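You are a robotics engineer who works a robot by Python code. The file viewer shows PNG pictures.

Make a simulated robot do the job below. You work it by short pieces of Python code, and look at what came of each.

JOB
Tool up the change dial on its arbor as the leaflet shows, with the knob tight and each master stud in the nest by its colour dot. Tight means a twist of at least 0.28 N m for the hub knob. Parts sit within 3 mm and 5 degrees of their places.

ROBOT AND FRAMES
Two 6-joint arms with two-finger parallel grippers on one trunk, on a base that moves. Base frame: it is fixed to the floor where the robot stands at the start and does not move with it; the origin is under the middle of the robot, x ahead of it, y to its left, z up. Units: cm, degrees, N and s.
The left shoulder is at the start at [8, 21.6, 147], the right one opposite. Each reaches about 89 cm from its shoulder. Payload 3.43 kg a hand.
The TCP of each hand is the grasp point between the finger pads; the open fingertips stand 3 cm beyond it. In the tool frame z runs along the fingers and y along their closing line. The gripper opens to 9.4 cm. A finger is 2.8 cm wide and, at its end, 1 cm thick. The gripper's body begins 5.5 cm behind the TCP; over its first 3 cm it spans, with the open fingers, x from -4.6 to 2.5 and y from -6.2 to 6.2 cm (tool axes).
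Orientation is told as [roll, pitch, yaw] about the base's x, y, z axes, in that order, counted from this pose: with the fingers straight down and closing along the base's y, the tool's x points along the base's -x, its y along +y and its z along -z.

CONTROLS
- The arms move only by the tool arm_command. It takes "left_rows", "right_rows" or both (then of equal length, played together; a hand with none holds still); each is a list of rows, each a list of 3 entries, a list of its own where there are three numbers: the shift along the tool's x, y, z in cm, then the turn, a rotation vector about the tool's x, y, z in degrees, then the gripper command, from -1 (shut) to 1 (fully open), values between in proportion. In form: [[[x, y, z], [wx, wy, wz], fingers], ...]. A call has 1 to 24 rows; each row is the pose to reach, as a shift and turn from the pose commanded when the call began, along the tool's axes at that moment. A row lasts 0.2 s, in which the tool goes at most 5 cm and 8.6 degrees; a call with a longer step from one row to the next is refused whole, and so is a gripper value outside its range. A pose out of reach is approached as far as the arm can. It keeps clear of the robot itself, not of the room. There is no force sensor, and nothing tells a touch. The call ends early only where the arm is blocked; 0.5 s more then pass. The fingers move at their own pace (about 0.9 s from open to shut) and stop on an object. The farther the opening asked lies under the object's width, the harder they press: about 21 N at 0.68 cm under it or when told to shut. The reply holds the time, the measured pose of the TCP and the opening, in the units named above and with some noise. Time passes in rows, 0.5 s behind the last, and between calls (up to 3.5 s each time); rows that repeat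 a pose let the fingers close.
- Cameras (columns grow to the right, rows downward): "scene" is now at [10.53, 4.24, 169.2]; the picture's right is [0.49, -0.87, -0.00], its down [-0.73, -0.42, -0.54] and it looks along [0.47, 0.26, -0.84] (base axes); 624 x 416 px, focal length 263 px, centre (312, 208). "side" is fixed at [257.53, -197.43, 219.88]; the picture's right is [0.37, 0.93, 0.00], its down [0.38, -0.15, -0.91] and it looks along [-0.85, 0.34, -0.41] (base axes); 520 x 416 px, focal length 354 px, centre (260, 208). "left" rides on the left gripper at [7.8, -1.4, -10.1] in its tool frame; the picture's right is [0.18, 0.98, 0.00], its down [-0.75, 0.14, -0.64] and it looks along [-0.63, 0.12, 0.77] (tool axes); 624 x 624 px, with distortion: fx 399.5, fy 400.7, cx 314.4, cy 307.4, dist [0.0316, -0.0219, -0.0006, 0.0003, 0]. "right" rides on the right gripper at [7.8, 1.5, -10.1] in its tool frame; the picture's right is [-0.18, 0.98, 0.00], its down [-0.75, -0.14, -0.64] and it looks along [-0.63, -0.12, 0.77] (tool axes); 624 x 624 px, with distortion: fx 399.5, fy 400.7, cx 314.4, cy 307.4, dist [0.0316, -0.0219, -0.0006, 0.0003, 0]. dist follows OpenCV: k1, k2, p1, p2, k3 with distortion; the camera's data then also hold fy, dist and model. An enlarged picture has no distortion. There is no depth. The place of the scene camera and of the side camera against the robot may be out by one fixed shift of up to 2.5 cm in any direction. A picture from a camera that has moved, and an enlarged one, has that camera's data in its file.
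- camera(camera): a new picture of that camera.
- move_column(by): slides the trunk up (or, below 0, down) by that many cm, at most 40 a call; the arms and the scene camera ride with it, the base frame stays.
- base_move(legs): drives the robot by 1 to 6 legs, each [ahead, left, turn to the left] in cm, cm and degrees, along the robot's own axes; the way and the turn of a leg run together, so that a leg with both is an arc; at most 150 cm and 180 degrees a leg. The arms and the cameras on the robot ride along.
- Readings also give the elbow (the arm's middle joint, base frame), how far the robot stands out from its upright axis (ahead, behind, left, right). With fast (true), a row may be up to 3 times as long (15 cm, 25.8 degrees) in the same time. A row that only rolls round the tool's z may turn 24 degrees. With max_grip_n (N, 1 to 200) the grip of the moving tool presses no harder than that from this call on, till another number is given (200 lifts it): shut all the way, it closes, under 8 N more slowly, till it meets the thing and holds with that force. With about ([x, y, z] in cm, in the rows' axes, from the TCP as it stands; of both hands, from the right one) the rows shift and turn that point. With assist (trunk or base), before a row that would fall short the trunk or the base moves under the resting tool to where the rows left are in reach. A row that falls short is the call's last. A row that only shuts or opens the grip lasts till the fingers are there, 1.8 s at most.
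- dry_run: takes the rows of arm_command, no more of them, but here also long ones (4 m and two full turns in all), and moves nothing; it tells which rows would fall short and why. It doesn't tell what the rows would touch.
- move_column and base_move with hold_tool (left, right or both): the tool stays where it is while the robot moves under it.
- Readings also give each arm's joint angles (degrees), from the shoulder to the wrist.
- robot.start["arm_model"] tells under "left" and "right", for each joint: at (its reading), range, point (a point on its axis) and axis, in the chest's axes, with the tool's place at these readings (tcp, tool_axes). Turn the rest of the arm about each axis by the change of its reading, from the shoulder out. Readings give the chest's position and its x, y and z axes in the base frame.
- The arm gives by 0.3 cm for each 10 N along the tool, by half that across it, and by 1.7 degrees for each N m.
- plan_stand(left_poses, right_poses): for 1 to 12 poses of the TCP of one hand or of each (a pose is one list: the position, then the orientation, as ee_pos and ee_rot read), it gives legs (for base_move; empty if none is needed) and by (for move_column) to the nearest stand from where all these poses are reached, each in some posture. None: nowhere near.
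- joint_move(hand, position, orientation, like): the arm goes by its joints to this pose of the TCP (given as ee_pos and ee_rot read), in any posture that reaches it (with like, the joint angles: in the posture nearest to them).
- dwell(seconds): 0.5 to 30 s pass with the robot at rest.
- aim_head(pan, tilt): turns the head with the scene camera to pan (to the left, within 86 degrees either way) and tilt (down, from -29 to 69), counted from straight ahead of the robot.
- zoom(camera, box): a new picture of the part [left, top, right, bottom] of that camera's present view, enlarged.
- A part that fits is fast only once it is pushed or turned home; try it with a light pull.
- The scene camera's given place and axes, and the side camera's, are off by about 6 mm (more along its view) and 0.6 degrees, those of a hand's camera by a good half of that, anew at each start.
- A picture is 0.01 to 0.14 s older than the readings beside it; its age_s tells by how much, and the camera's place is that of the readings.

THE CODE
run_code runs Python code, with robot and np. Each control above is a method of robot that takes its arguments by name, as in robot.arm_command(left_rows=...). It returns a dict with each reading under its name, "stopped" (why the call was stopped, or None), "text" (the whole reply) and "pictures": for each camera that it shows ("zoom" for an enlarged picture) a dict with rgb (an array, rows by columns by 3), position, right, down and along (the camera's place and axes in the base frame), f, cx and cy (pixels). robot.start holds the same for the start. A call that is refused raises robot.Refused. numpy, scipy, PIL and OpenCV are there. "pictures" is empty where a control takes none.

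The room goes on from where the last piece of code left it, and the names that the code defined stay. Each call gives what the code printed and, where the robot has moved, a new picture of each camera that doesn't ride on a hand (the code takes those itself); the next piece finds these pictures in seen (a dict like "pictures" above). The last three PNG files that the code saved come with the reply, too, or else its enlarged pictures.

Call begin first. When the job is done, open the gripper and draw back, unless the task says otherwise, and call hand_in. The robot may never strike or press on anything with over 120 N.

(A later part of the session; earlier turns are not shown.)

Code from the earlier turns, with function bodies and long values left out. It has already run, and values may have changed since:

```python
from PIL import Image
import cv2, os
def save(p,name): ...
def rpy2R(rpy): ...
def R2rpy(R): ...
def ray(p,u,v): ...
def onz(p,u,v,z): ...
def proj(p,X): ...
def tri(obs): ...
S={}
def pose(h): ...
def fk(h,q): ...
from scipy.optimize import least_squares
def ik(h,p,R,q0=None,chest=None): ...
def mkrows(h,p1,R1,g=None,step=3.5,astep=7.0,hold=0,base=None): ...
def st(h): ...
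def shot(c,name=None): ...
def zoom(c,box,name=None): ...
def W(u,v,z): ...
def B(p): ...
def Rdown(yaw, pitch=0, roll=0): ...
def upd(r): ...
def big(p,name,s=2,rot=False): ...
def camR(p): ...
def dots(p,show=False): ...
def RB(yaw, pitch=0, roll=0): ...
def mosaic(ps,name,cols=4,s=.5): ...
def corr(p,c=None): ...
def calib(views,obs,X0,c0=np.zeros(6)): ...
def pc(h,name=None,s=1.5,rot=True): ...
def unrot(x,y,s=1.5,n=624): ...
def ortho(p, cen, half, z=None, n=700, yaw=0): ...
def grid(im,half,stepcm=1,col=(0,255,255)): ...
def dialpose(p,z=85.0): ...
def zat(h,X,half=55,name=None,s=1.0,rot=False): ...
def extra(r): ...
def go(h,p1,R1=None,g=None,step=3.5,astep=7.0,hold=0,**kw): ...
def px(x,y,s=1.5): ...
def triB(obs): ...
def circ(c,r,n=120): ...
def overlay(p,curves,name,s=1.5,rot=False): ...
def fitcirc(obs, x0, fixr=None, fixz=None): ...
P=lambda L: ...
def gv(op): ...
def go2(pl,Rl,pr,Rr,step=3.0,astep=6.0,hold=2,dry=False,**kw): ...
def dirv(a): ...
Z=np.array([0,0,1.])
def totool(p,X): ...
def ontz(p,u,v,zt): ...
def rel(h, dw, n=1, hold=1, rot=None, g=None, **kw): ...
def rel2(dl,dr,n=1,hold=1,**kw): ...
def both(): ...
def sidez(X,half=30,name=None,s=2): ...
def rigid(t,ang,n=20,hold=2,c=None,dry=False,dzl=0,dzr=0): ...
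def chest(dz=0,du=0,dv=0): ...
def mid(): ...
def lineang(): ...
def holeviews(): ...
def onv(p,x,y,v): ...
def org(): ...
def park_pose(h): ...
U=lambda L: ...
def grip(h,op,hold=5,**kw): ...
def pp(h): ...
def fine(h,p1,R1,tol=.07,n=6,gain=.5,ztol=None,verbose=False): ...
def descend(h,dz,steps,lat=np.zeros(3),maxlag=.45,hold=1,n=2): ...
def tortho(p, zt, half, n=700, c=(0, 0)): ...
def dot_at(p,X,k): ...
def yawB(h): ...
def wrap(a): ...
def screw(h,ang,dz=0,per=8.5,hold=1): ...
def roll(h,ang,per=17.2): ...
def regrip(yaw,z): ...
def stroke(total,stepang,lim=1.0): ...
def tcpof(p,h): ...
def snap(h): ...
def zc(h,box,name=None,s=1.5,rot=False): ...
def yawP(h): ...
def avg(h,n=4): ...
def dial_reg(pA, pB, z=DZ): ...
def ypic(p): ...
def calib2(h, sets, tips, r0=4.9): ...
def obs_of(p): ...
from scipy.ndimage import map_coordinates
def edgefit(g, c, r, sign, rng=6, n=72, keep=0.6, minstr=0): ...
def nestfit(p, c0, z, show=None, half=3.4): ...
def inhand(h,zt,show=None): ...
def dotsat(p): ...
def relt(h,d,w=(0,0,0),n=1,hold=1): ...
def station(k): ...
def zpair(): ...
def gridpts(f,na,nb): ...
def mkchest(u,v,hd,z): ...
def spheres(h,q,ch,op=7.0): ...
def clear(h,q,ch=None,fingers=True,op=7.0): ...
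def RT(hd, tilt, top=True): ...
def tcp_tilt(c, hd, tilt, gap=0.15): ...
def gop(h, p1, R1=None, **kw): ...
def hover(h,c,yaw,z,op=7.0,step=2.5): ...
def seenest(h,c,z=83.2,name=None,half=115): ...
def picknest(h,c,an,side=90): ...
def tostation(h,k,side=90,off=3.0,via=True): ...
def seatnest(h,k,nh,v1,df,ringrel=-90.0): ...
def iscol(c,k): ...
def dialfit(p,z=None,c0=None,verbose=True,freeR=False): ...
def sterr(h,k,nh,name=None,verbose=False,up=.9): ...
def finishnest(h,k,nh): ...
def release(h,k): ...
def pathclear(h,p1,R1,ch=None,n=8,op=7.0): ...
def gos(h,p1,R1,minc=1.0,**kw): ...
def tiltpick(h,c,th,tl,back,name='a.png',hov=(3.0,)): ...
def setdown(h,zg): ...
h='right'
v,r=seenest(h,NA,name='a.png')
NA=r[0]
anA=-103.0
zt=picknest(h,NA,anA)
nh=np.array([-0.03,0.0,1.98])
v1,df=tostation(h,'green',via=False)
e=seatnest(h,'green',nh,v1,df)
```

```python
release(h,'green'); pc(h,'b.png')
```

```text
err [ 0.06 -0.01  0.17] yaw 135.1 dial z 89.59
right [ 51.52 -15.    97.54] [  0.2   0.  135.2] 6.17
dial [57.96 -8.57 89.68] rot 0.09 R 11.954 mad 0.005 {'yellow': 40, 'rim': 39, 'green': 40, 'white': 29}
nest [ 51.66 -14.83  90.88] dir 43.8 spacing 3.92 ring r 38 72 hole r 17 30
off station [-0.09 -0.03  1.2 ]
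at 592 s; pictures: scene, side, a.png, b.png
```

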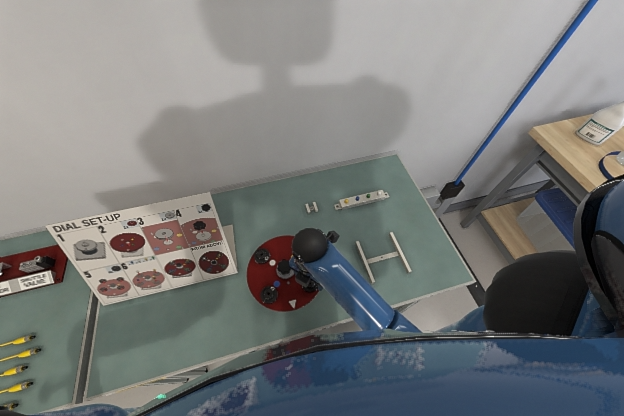

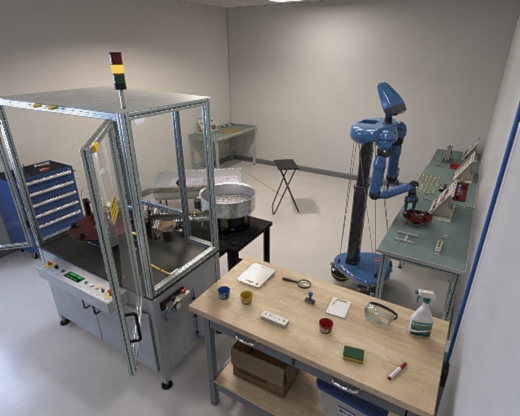

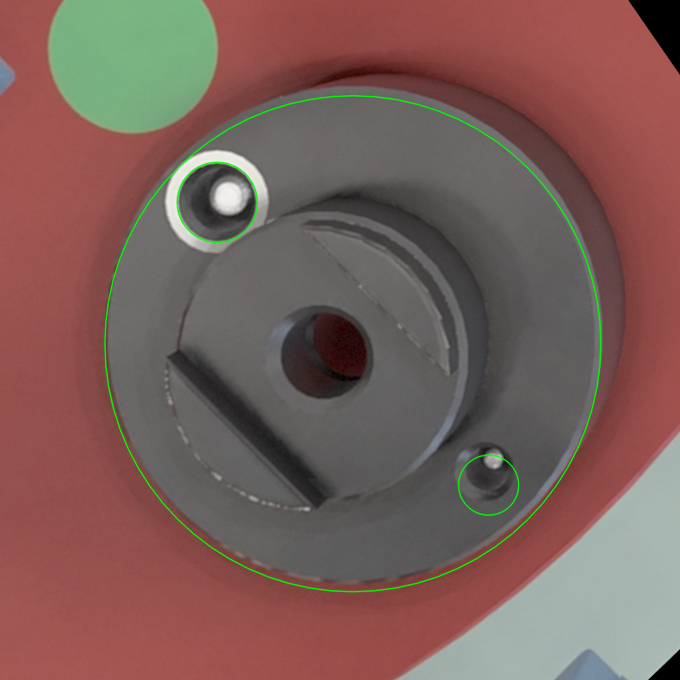

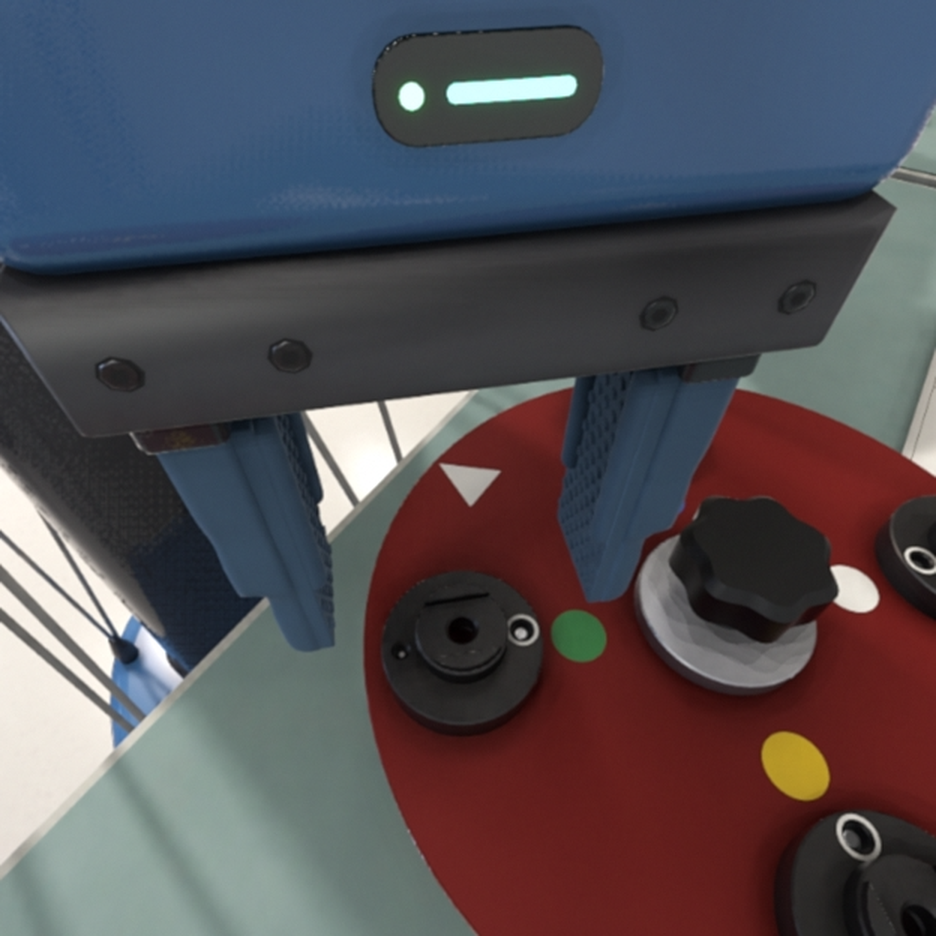

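```python
gos(h,W(60,-26,98),RB(70),step=3)
gos(h,W(76,-43,96),RB(0),step=3)
upd(robot.move_column(by=-2.5)); pp(h); print(S['chest position'])
pA=pc(h,'a.png')
zA=zat(h,W(80,-43,84),130,'b.png',1.5,True)
z=robot.zoom(camera='scene',box=[85,240,245,310])['pictures']['zoom']; print(z['rgb'].shape)
Image.fromarray(z['rgb']).resize((1400,int(1400*z['rgb'].shape[0]/z['rgb'].shape[1])),Image.LANCZOS).save('c.png')
```

```text
path clearance [ 9.4 34.1 20.6  2.4 34.8] end q [  -7.   -3.    0.  115.    0. -112.  -63.] True
  path clearance [11.6 19.3 19.   5.2 22.8] end q [  15.   24.    0.   76.    0. -100.  -15.] True
right [ 76.12 -42.85  93.69] [ 0.1 -0.2  0.4] 6.17
[20.71, 5.06, 144.22]
(416, 624, 3)
at 599 s; pictures: scene, side, a.png, b.png, c.png
```

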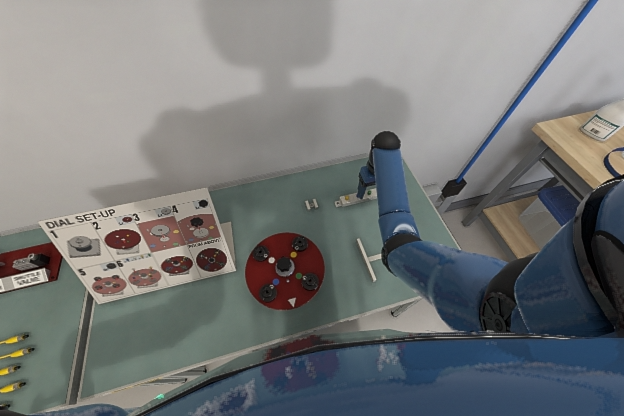

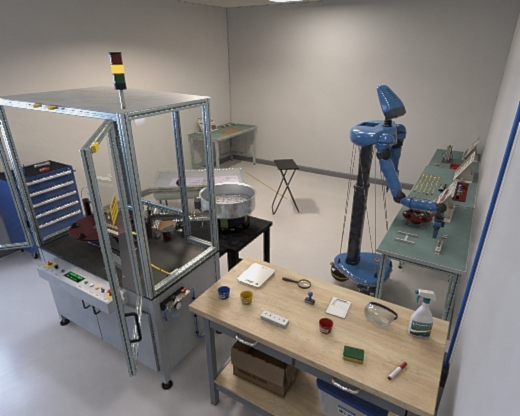

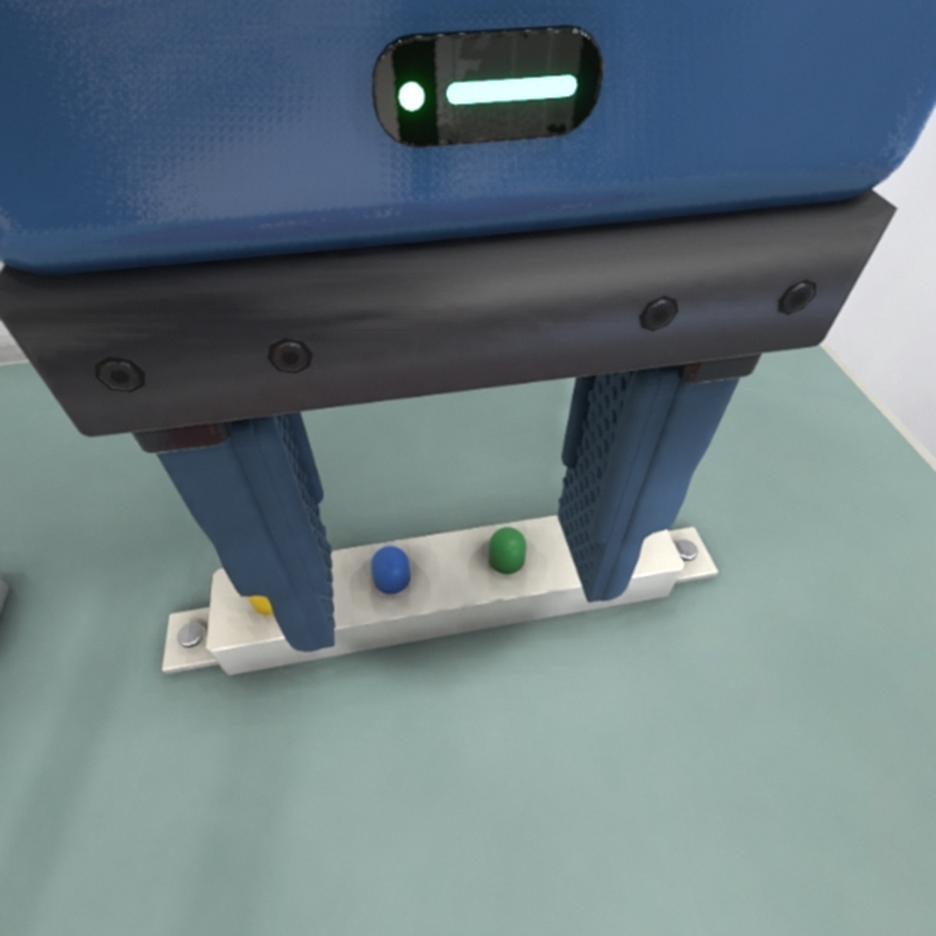

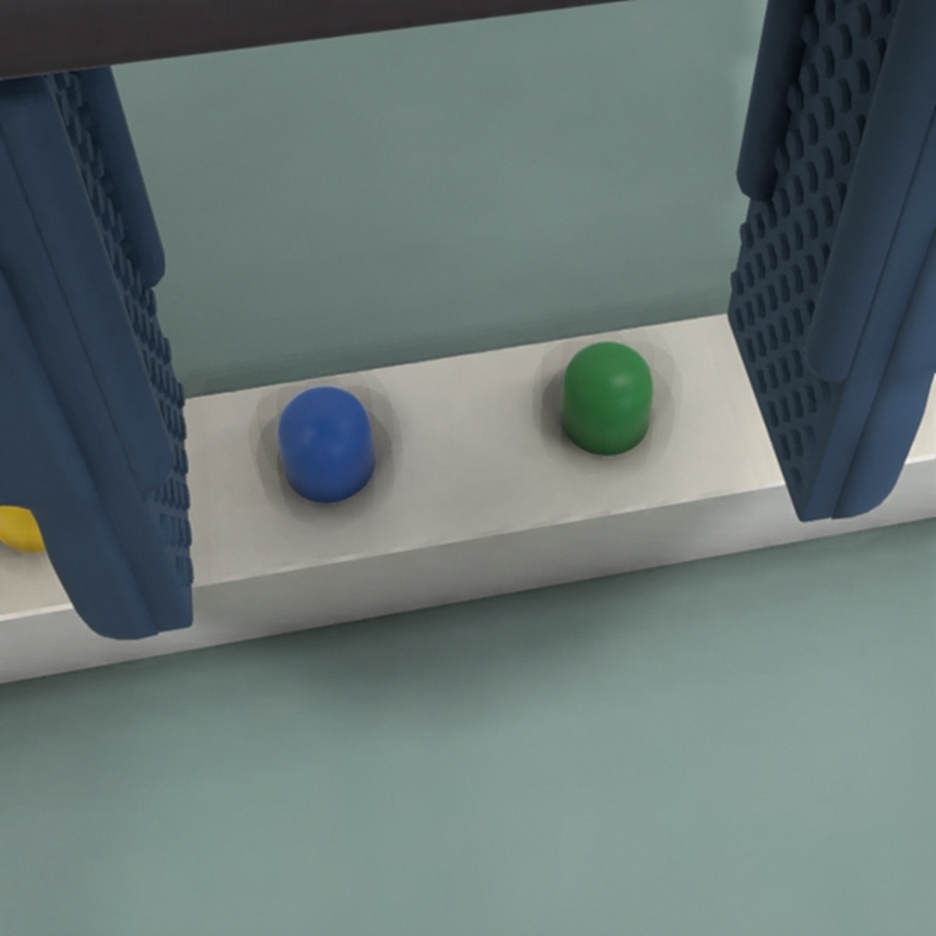

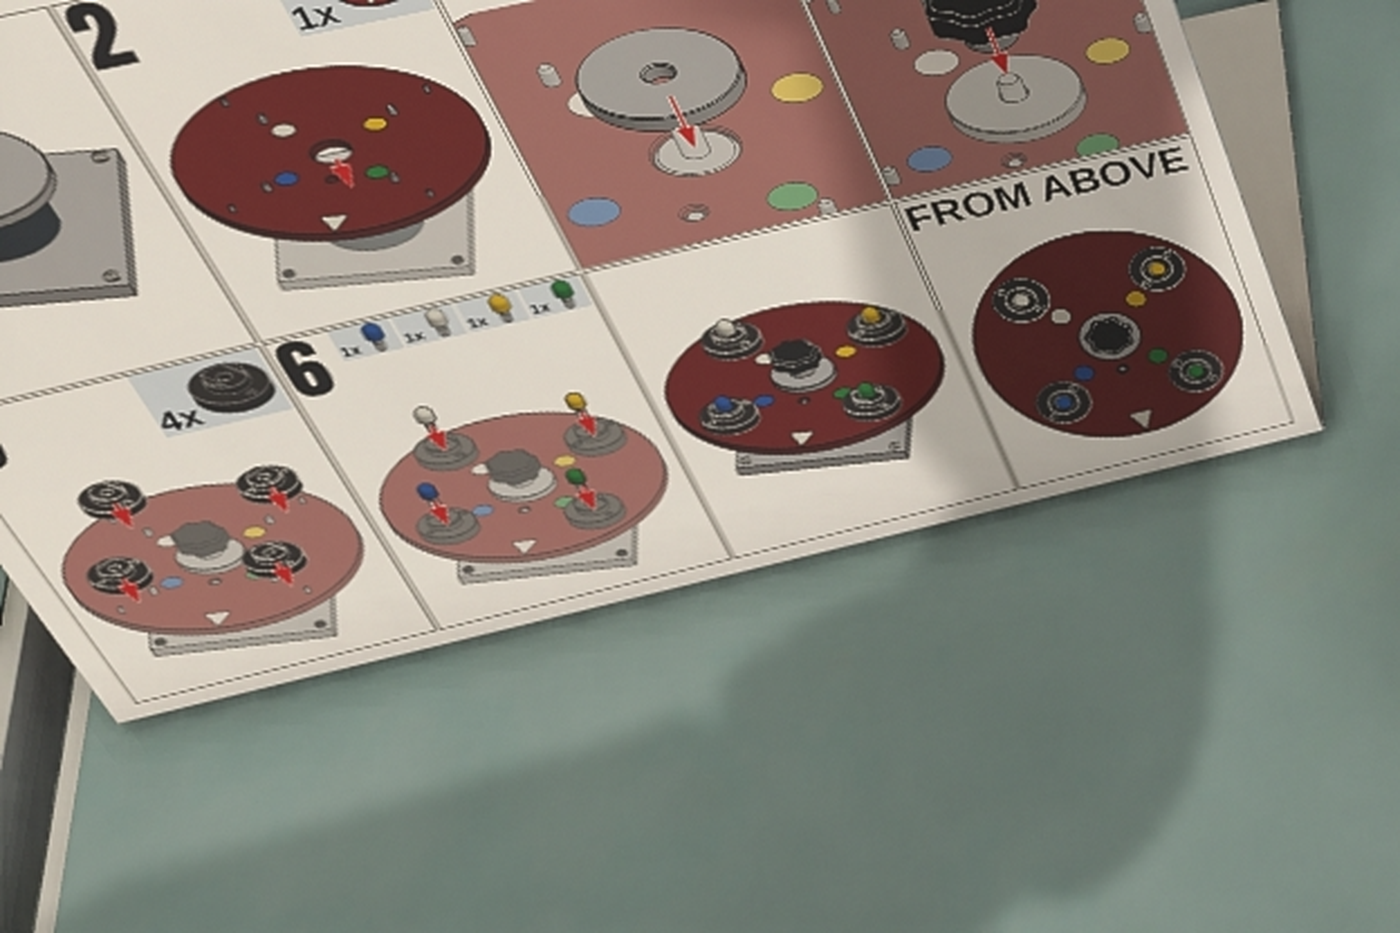

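```python
gos(h,W(83.5,-43,92),RB(0),step=2,hold=2); pp(h)
pB=pc(h,'a.png'); zB=zat(h,W(80,-43,84),110,'b.png',1.5,True)
```

```text
path clearance [11.4 11.8 15.   3.5 15.3] end q [ 13.  40.   0.  45.   0. -85. -13.] True
right [ 83.58 -43.03  91.93] [ 0.2  0.  -0.1] 6.17
at 600 s; pictures: scene, side, a.png, b.png
```

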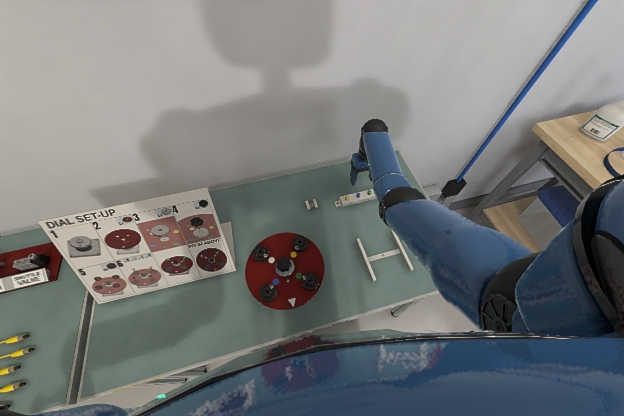

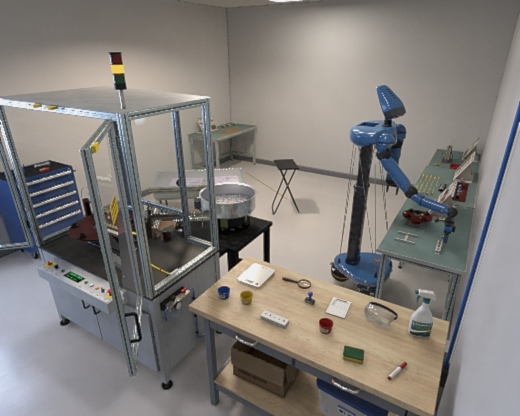

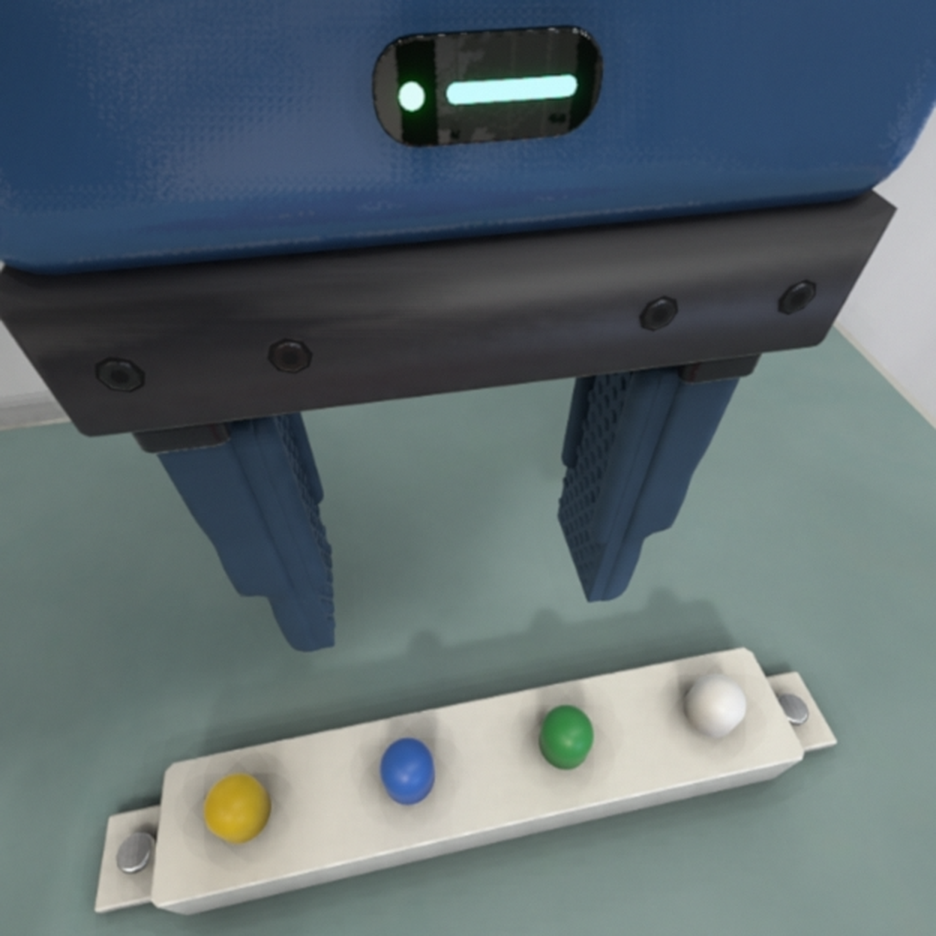

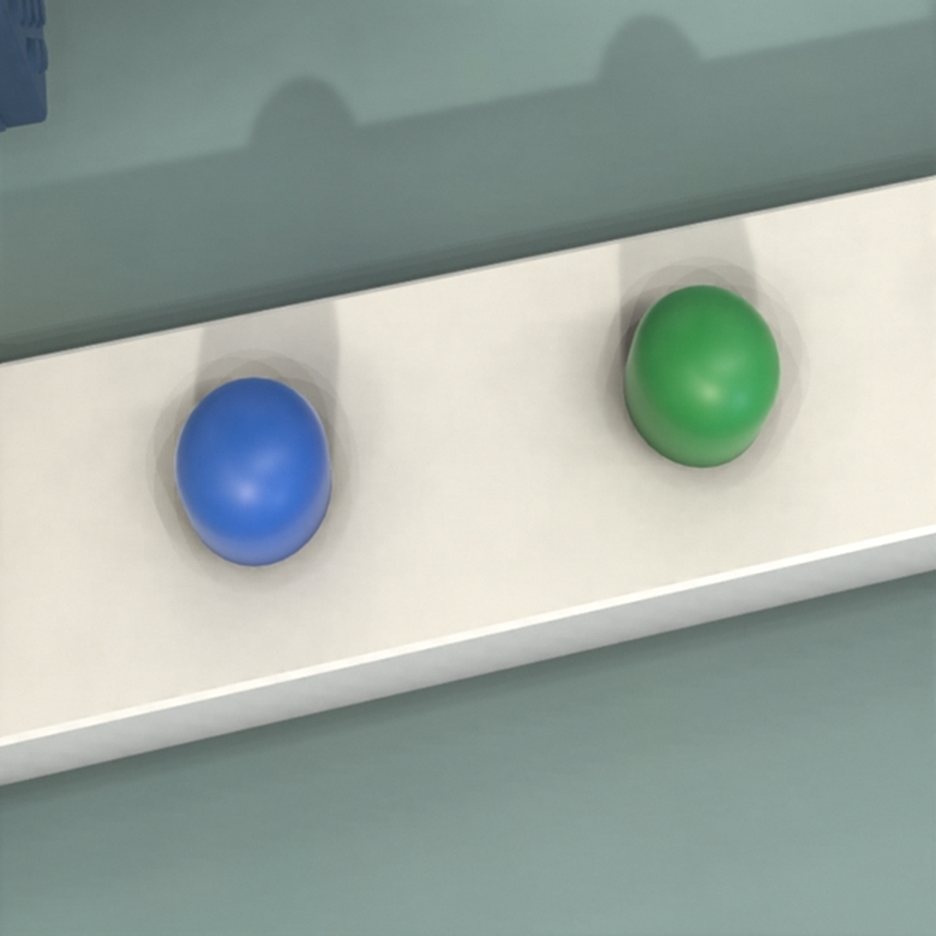

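```python
gos(h,W(72,-42,90),RB(0,30),step=2.5,hold=2,g=1); pp(h)
pC=pc(h,'a.png'); zC=zat(h,W(80.4,-43,84.6),65,'b.png',1.5,True)
```

```text
path clearance [10.4 13.6 10.8  2.4 16.6] end q [ 20.   1.   0.  95.  10. -68. -21.] True
right [ 71.92 -41.9   90.03] [ -0.2 -30.1   0. ] 9.37
at 602 s; pictures: scene, side, a.png, b.png
```

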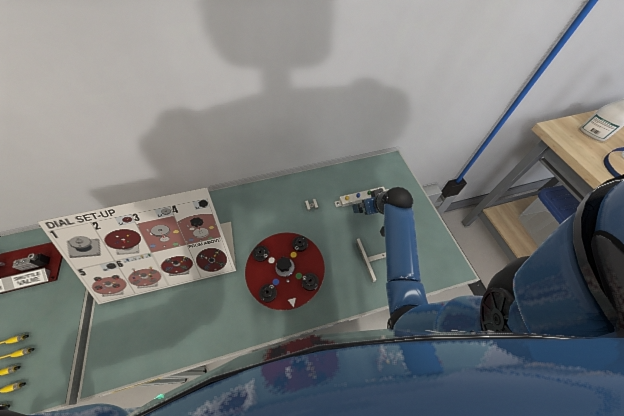

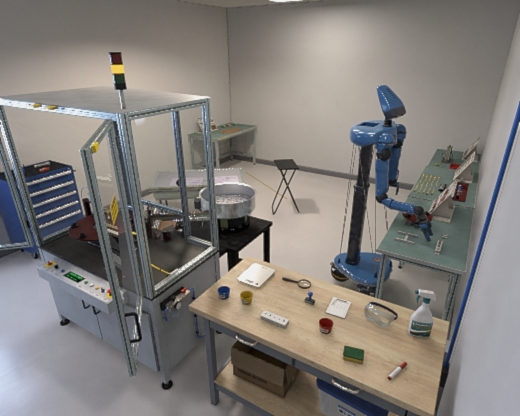

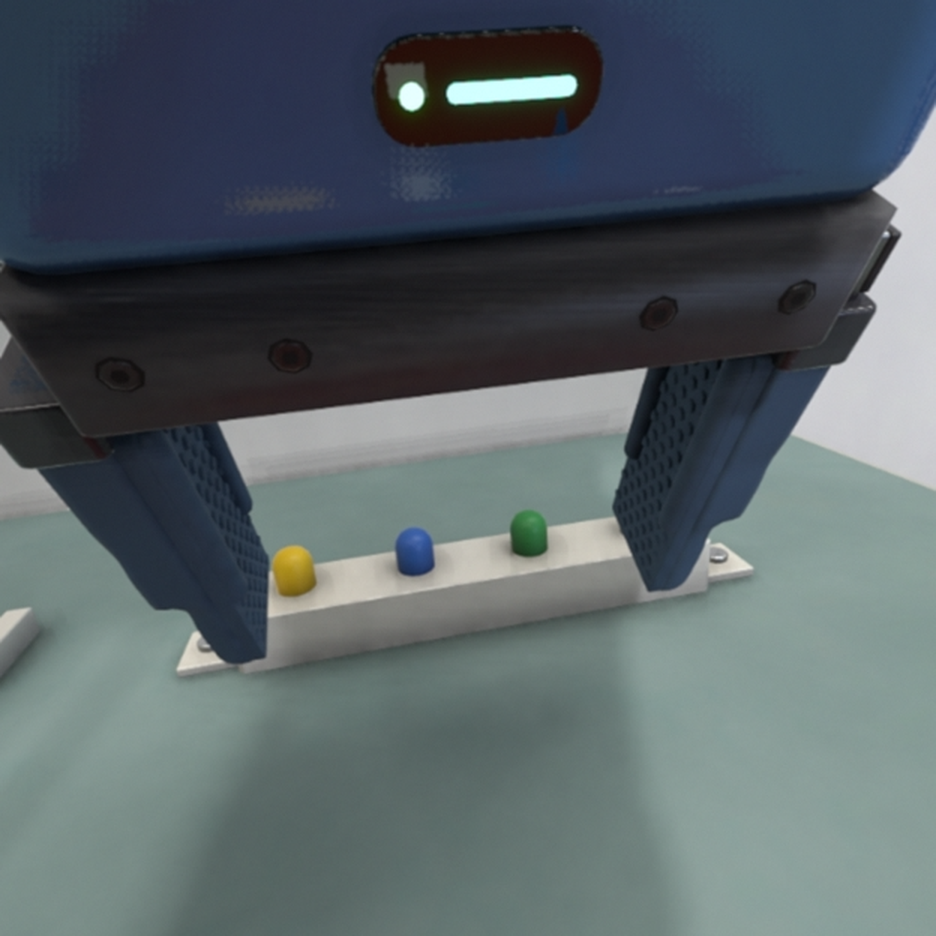

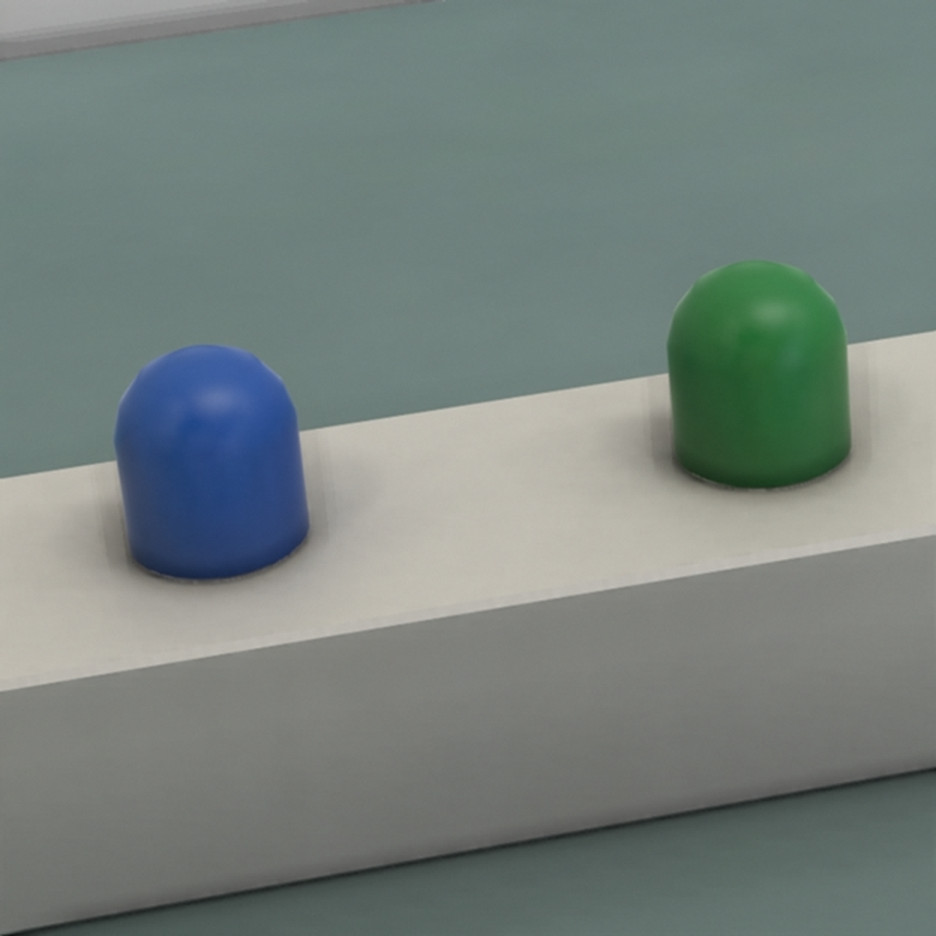

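```python
def headpts(r,hc,hd,n=48):
    an=np.linspace(0,2*np.pi,n,endpoint=False); ring=np.stack([np.cos(an),np.sin(an),0*an],1)
    L=[ring*r+[0,0,0.03]]+[ring*r*np.cos(t)+[0,0,hc+hd*np.sin(t)] for t in np.linspace(0,np.pi/2,14)]
    return np.concatenate(L)
DIRS=np.stack([np.cos(np.linspace(0,2*np.pi,36,endpoint=False)),np.sin(np.linspace(0,2*np.pi,36,endpoint=False))],1)
def headmask(p,k,X):
    f=cv2.GaussianBlur(p['rgb'].astype(np.float32),(0,0),1.0); r,g,b=f[...,0],f[...,1],f[...,2]; s=r+g+b+1
    m={'blue':(b/s>.42)&(g/b<.78),'green':(g/s>.42),'yellow':(b/s<.22)&(g/s>.3)}[k].astype(np.uint8)
    m=cv2.morphologyEx(m,cv2.MORPH_CLOSE,np.ones((5,5),np.uint8))
    n,lab,stt,cen=cv2.connectedComponentsWithStats(m); uv=proj(p,X)[0]
    c=[i for i in range(1,n) if stt[i,4]>200]; i=min(c,key=lambda i:np.hypot(*(cen[i]-uv)))
    yy,xx=np.nonzero(lab==i); return (np.stack([xx,yy],1)@DIRS.T).max(0)+.3
obs={k:[(p,headmask(p,k,X)) for p in(zA,zB,zC)] for k,X in(('blue',W(80,-41,84.8)),('green',W(80,-45,84.8)))}
def res(x):
    out=[]; P=headpts(*x[5:8])
    for j,k in enumerate(obs):
        for i,(p,sup) in enumerate(obs[k]):
            sh=x[8+3*i:11+3*i]
            uv=proj(p,P+W(x[2*j],x[2*j+1],x[4])+sh); out.append(((uv@DIRS.T).max(0)-sup)/p['f']*20)
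    return np.r_[np.concatenate(out),x[8:]*.3]
s=least_squares(res,np.r_[80,-41,80,-45,84,.6,.8,.5,np.zeros(9)],loss='soft_l1',f_scale=.02); print(np.round(s.x,3),np.median(np.abs(s.fun)))
x=s.x
ims=[overlay(p,[headpts(*x[5:8])[::3]+W(x[2*j],x[2*j+1],x[4])+x[8+3*i:11+3*i] for j in range(2)],None,.8,True) for i,p in enumerate((zA,zB,zC))]
Image.fromarray(np.hstack(ims)).save('a.png')
for nm,xy in(('yellow',(237,806)),('blue',(407,770)),('green',(566,736)),('white',(716,705))): print(nm,B(onz(pB,*unrot(*xy),x[4]+.65)))
```

```text
[ 80.4  -40.94  80.45 -45.43  84.25   0.68   1.05   0.58  -0.08   0.03  -0.05   0.08   0.    -0.01  -0.    -0.03   0.07] 0.008168940354702997
yellow [ 80.43 -36.51  84.9 ]
blue [ 80.44 -40.99  84.9 ]
green [ 80.48 -45.48  84.9 ]
white [ 80.51 -50.    84.9 ]
at 602 s; pictures: a.png
```

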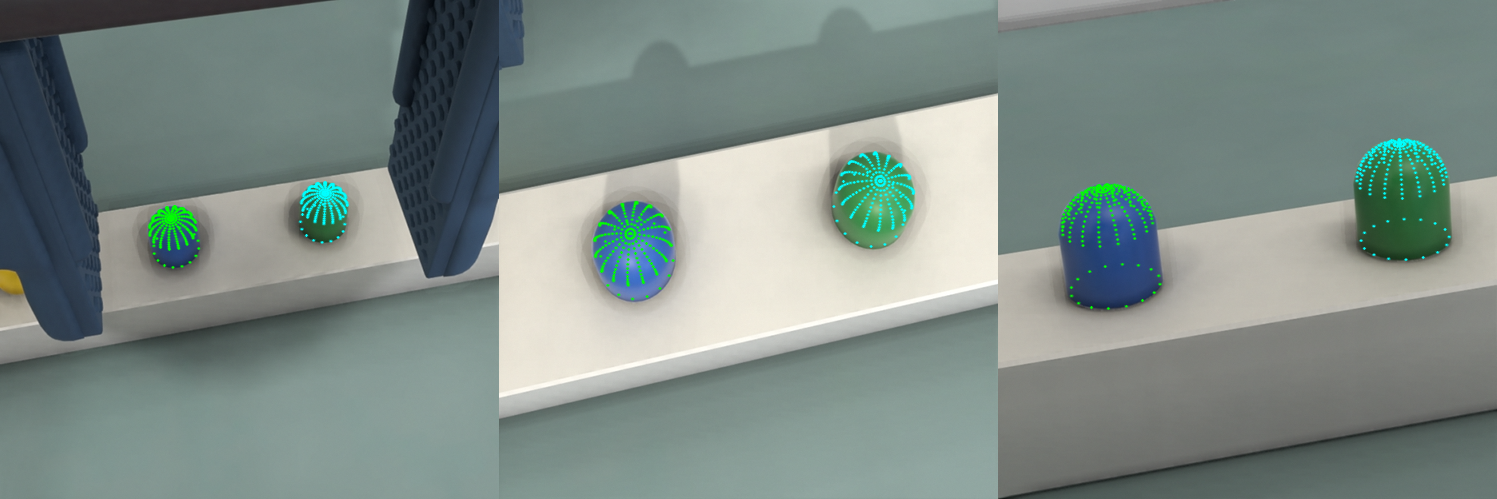

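```python
RZ=84.22; HP=headpts(.69,1.03,.58)
STUD={'yellow':W(80.38,-36.47,RZ),'blue':W(80.41,-40.95,RZ),'green':W(80.45,-45.45,RZ),'white':W(80.48,-49.95,RZ)}
def headfit(p,X,freez=False,rng=(.3,.15,.08)):
    # edge-based fit of the head's outline (any colour); X = guess of the head's bottom centre
    f=cv2.GaussianBlur(np.log(p['rgb'].astype(np.float32)+12),(0,0),1.2); X=X.copy(); z0=X[2]
    for rg in rng:
        uv=proj(p,HP+X); sc=p['f']/((X-np.array(p['position']))@np.array(p['along'])); idx=(uv@DIRS.T).argmax(0)
        t=np.arange(-rg*sc,rg*sc+.1,.5); tgt=[]; wt=[]
        for d,i in zip(DIRS,idx):
            pr=np.mean([np.stack([map_coordinates(f[...,j],[uv[i,1]+t*d[1]+o*d[0],uv[i,0]+t*d[0]-o*d[1]],order=1,mode='nearest') for j in range(3)],1) for o in(-2,0,2)],0)
            g_=np.linalg.norm(np.gradient(pr,axis=0),axis=1); j=g_.argmax(); tgt.append(uv[i]@d+t[j]); wt.append(min(1,g_[j]/.01))
        tgt=np.array(tgt); wt=np.array(wt)
        s=least_squares(lambda y:np.r_[((proj(p,HP+y)@DIRS.T).max(0)-tgt)/sc*wt,(y[2]-z0)*(.02 if freez else 10)],X,loss='cauchy',f_scale=.015); X=s.x
    print('head',B(X),'inliers',int((np.abs(s.fun[:-1])<.02).sum()),'tool',totool(p,X)); return X
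def avgpose(h,n=4): return np.mean([pose(h)[0]]+[snap(h)['tcp'][0] for _ in range(n)],0)
def seehead(h,X,name=None,half=60,freez=False):
    v=zat(h,X+.8*Z,half); Y=headfit(v,X,freez)
    if name: overlay(v,[(HP+Y)[::3]],name,1.2,True)
    return v,Y
k='blue'
gos(h,W(78,-41,92),RB(0),step=2.5,g=gv(3.6))
gop(h,STUD[k]*[1,1,0]+90.2*Z,RB(0),step=1.2,hold=2); pp(h)
v,Y=seehead(h,STUD[k],'a.png'); headfit(v,Y,True); big(v['full'],'b.png',1.5,True)
```

```text
path clearance [11.2 17.3 11.9  3.3 20.8] end q [ 12.  27.   0.  68.   0. -95. -13.] True
right [ 80.4  -40.95  90.23] [0.  0.  0.2] 3.63
head [ 80.38 -40.96  84.22] inliers 25 tool [ 0.02 -0.04  5.92]
head [ 80.24 -40.94  84.53] inliers 34 tool [ 0.16 -0.02  5.61]
at 604 s; pictures: scene, side, a.png, b.png
```

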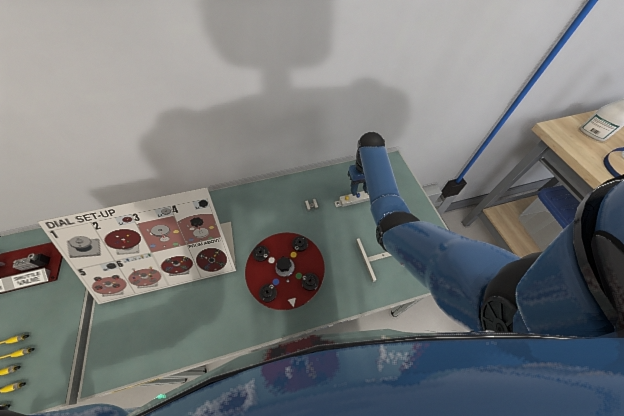

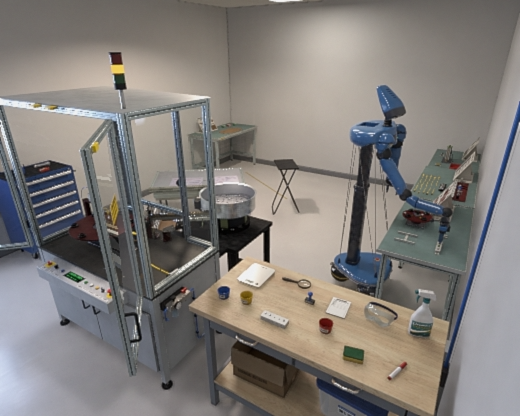

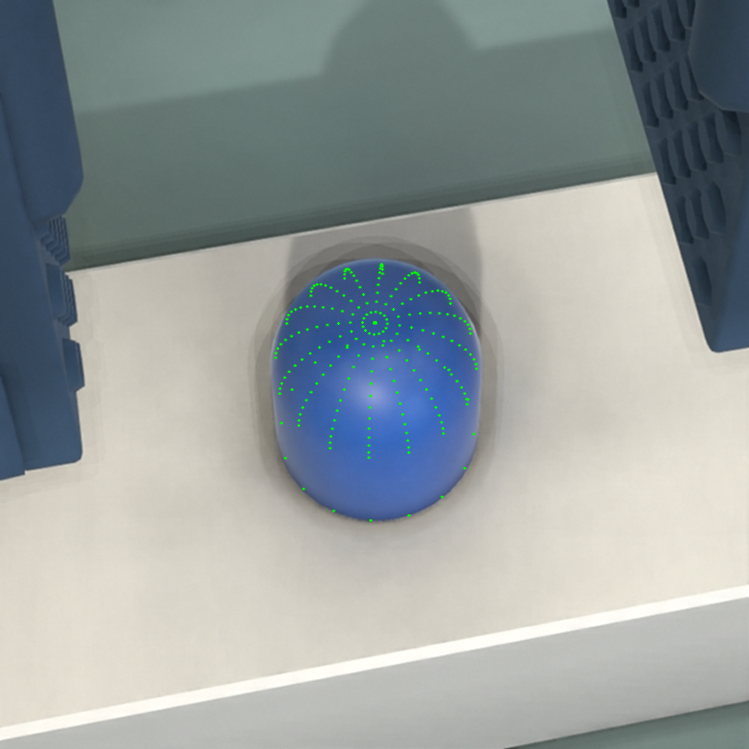

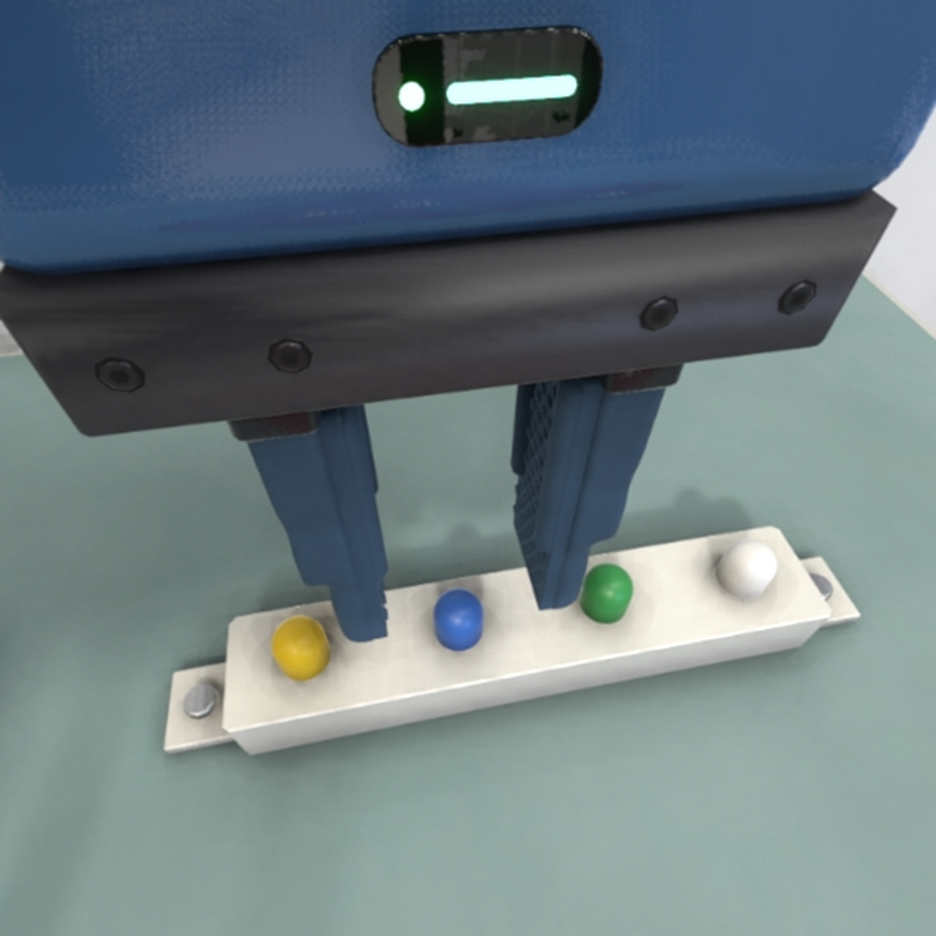

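```python
HP=headpts(.70,1.05,.58)
def gripstud(h,k,Y,v,zt=3.32):
    t=totool(v,Y); dz=avgpose(h)[2]-RZ-zt
    relt(h,[t[0],t[1],dz],n=5,hold=2,) 
    grip(h,2.6,hold=2)
    v,Y=seehead(h,Y); t=totool(v,Y); z=avgpose(h)[2]-RZ; print('height',z)
    if abs(t[1])>.07 or abs(t[0])>.2 or abs(z-zt)>.1:
        relt(h,[t[0]*.8,t[1]*.9,(z-zt)*.9],hold=2); v,Y=seehead(h,Y); t=totool(v,Y); z=avgpose(h)[2]-RZ; print('height',z)
    overlay(v,[(HP+Y)[::3]],'a.png',1.0,True)
    o=totool(v,np.array(v['position'])); t=o+(t-o)*(z-o[2])/(t[2]-o[2])
    return t
sh=gripstud(h,k,Y,v); print('stud in tool',sh)
```

```text
head [ 80.35 -41.    84.22] inliers 36 tool [-0.05 -0.11  3.34]
height 3.3379514769816296
head [ 80.55 -40.91  84.22] inliers 24 tool [-0.01  0.01  3.47]
height 3.471359800216277
stud in tool [-0.    0.01  3.47]
at 608 s; pictures: scene, side, a.png
```

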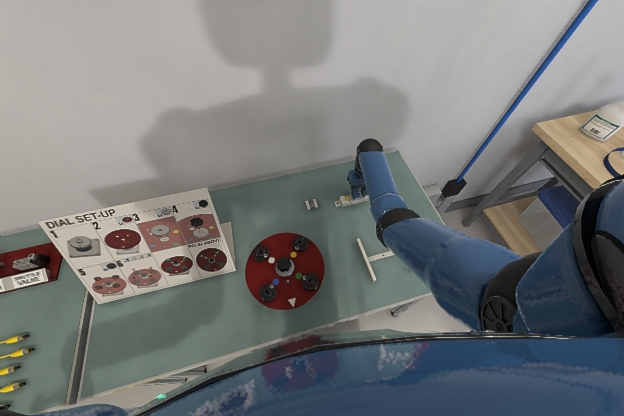

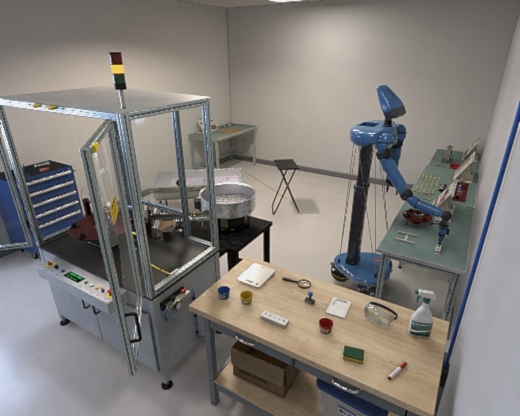

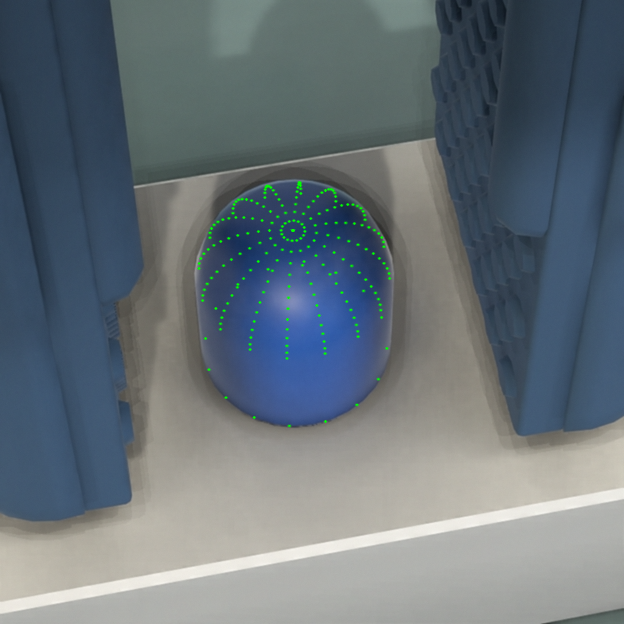

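```python
v,Y=seehead(h,STUD[k],freez=True); sh=totool(v,Y)
grip(h,1.9,hold=1); print(grip(h,0,hold=4)); pp(h)
rel(h,3.2*Z,n=8,hold=1); pp(h)
def seestud(h,name='a.png'):
    P0,Rt=pose(h); v=zat(h,P0+Rt@np.array([0,0,3.4]),60,name,1.5,True); return v
v=seestud(h); pc(h,'b.png')
```

```text
head [ 80.43 -40.89  84.44] inliers 36 tool [0.12 0.03 3.25]
1.32
right [ 80.38 -40.97  87.64] [ 0.  -0.1  0.2] 1.32
right [ 80.37 -40.97  90.9 ] [ 0.  -0.1  0.2] 1.32
at 612 s; pictures: scene, side, a.png, b.png
```

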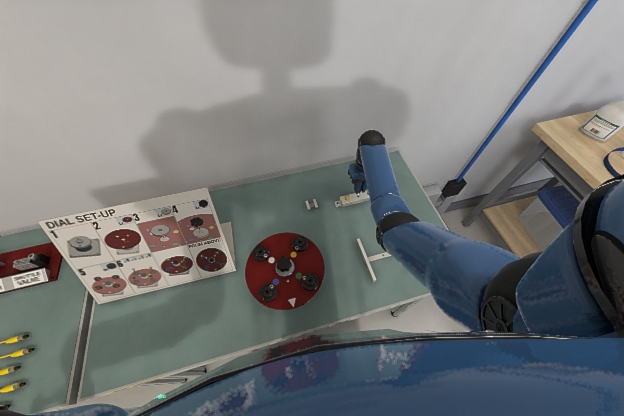

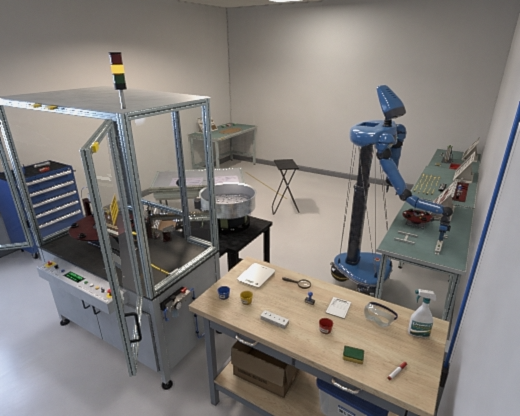

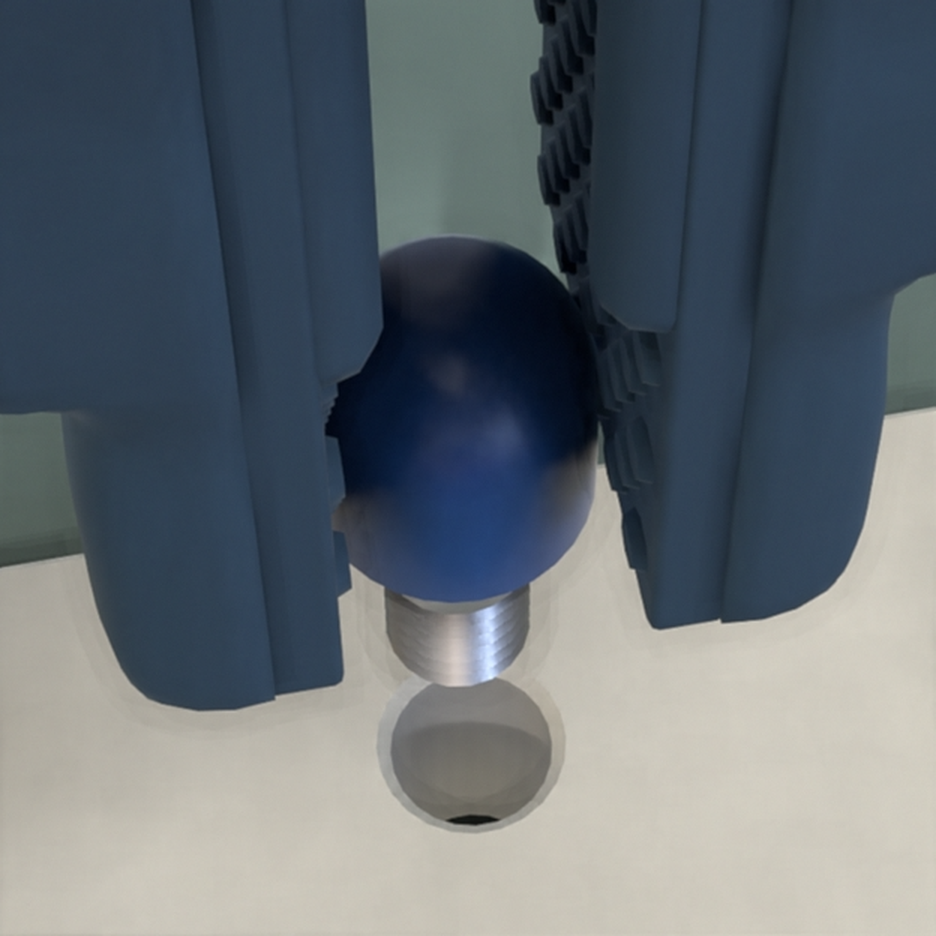

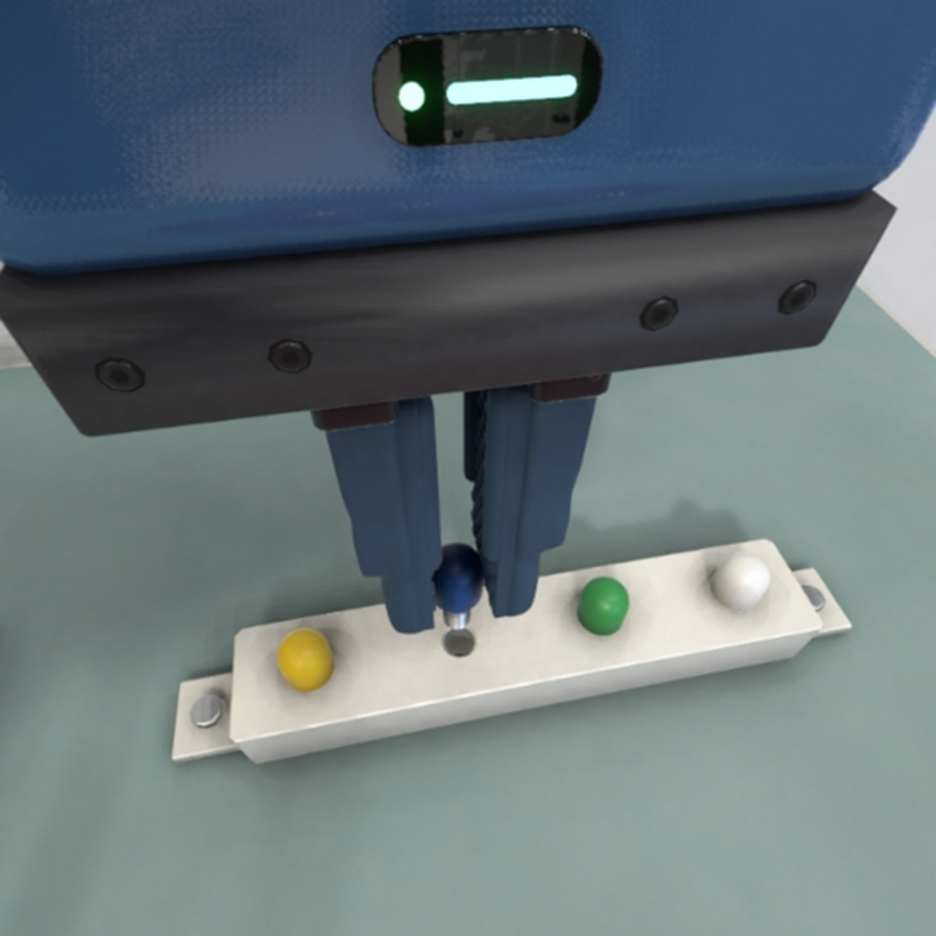

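```python
def studmodel(v,sh,L=1.5,r=.4):
    P0,Rt=v['tcp']; T=lambda P:P0+np.atleast_2d(P)@Rt.T
    an=np.linspace(0,2*np.pi,32,endpoint=False); ring=np.stack([np.cos(an),np.sin(an),0*an],1)
    return [T(HP[::3]*[1,1,-1]+sh),T(ring*r+sh+[0,0,L])]
for zt_ in(4.6,4.8,5.0):
    a=ontz(v,*unrot(386,622),zt_); b=ontz(v,*unrot(529,612),zt_); c=ontz(v,*unrot(462,686),zt_)
    print(zt_,(a+b)/2,np.linalg.norm(a-b),c)
sh=np.array([0.06,0.0,3.33])
overlay(v,studmodel(v,sh),'a.png',1.5,True)
hole=[onz(v,*unrot(*xy),RZ) for xy in((391,750),(551,748),(471,826))]; print([B(x_) for x_ in hole],[totool(v,x_) for x_ in hole])
```

```text
4.6 [0.24 0.04 4.6 ] 0.7684808212794475 [0.64 0.09 4.6 ]
4.8 [0.14 0.03 4.8 ] 0.7785158684182513 [0.54 0.07 4.8 ]
5.0 [0.04 0.01 5.  ] 0.7885509155570553 [0.45 0.06 5.  ]
[array([ 80.45, -40.49,  84.22]), array([ 80.29, -41.41,  84.22]), array([ 79.91, -40.87,  84.22])] [array([0.03, 0.42, 6.56]), array([ 0.19, -0.5 ,  6.55]), array([0.57, 0.04, 6.56])]
at 612 s; pictures: a.png
```

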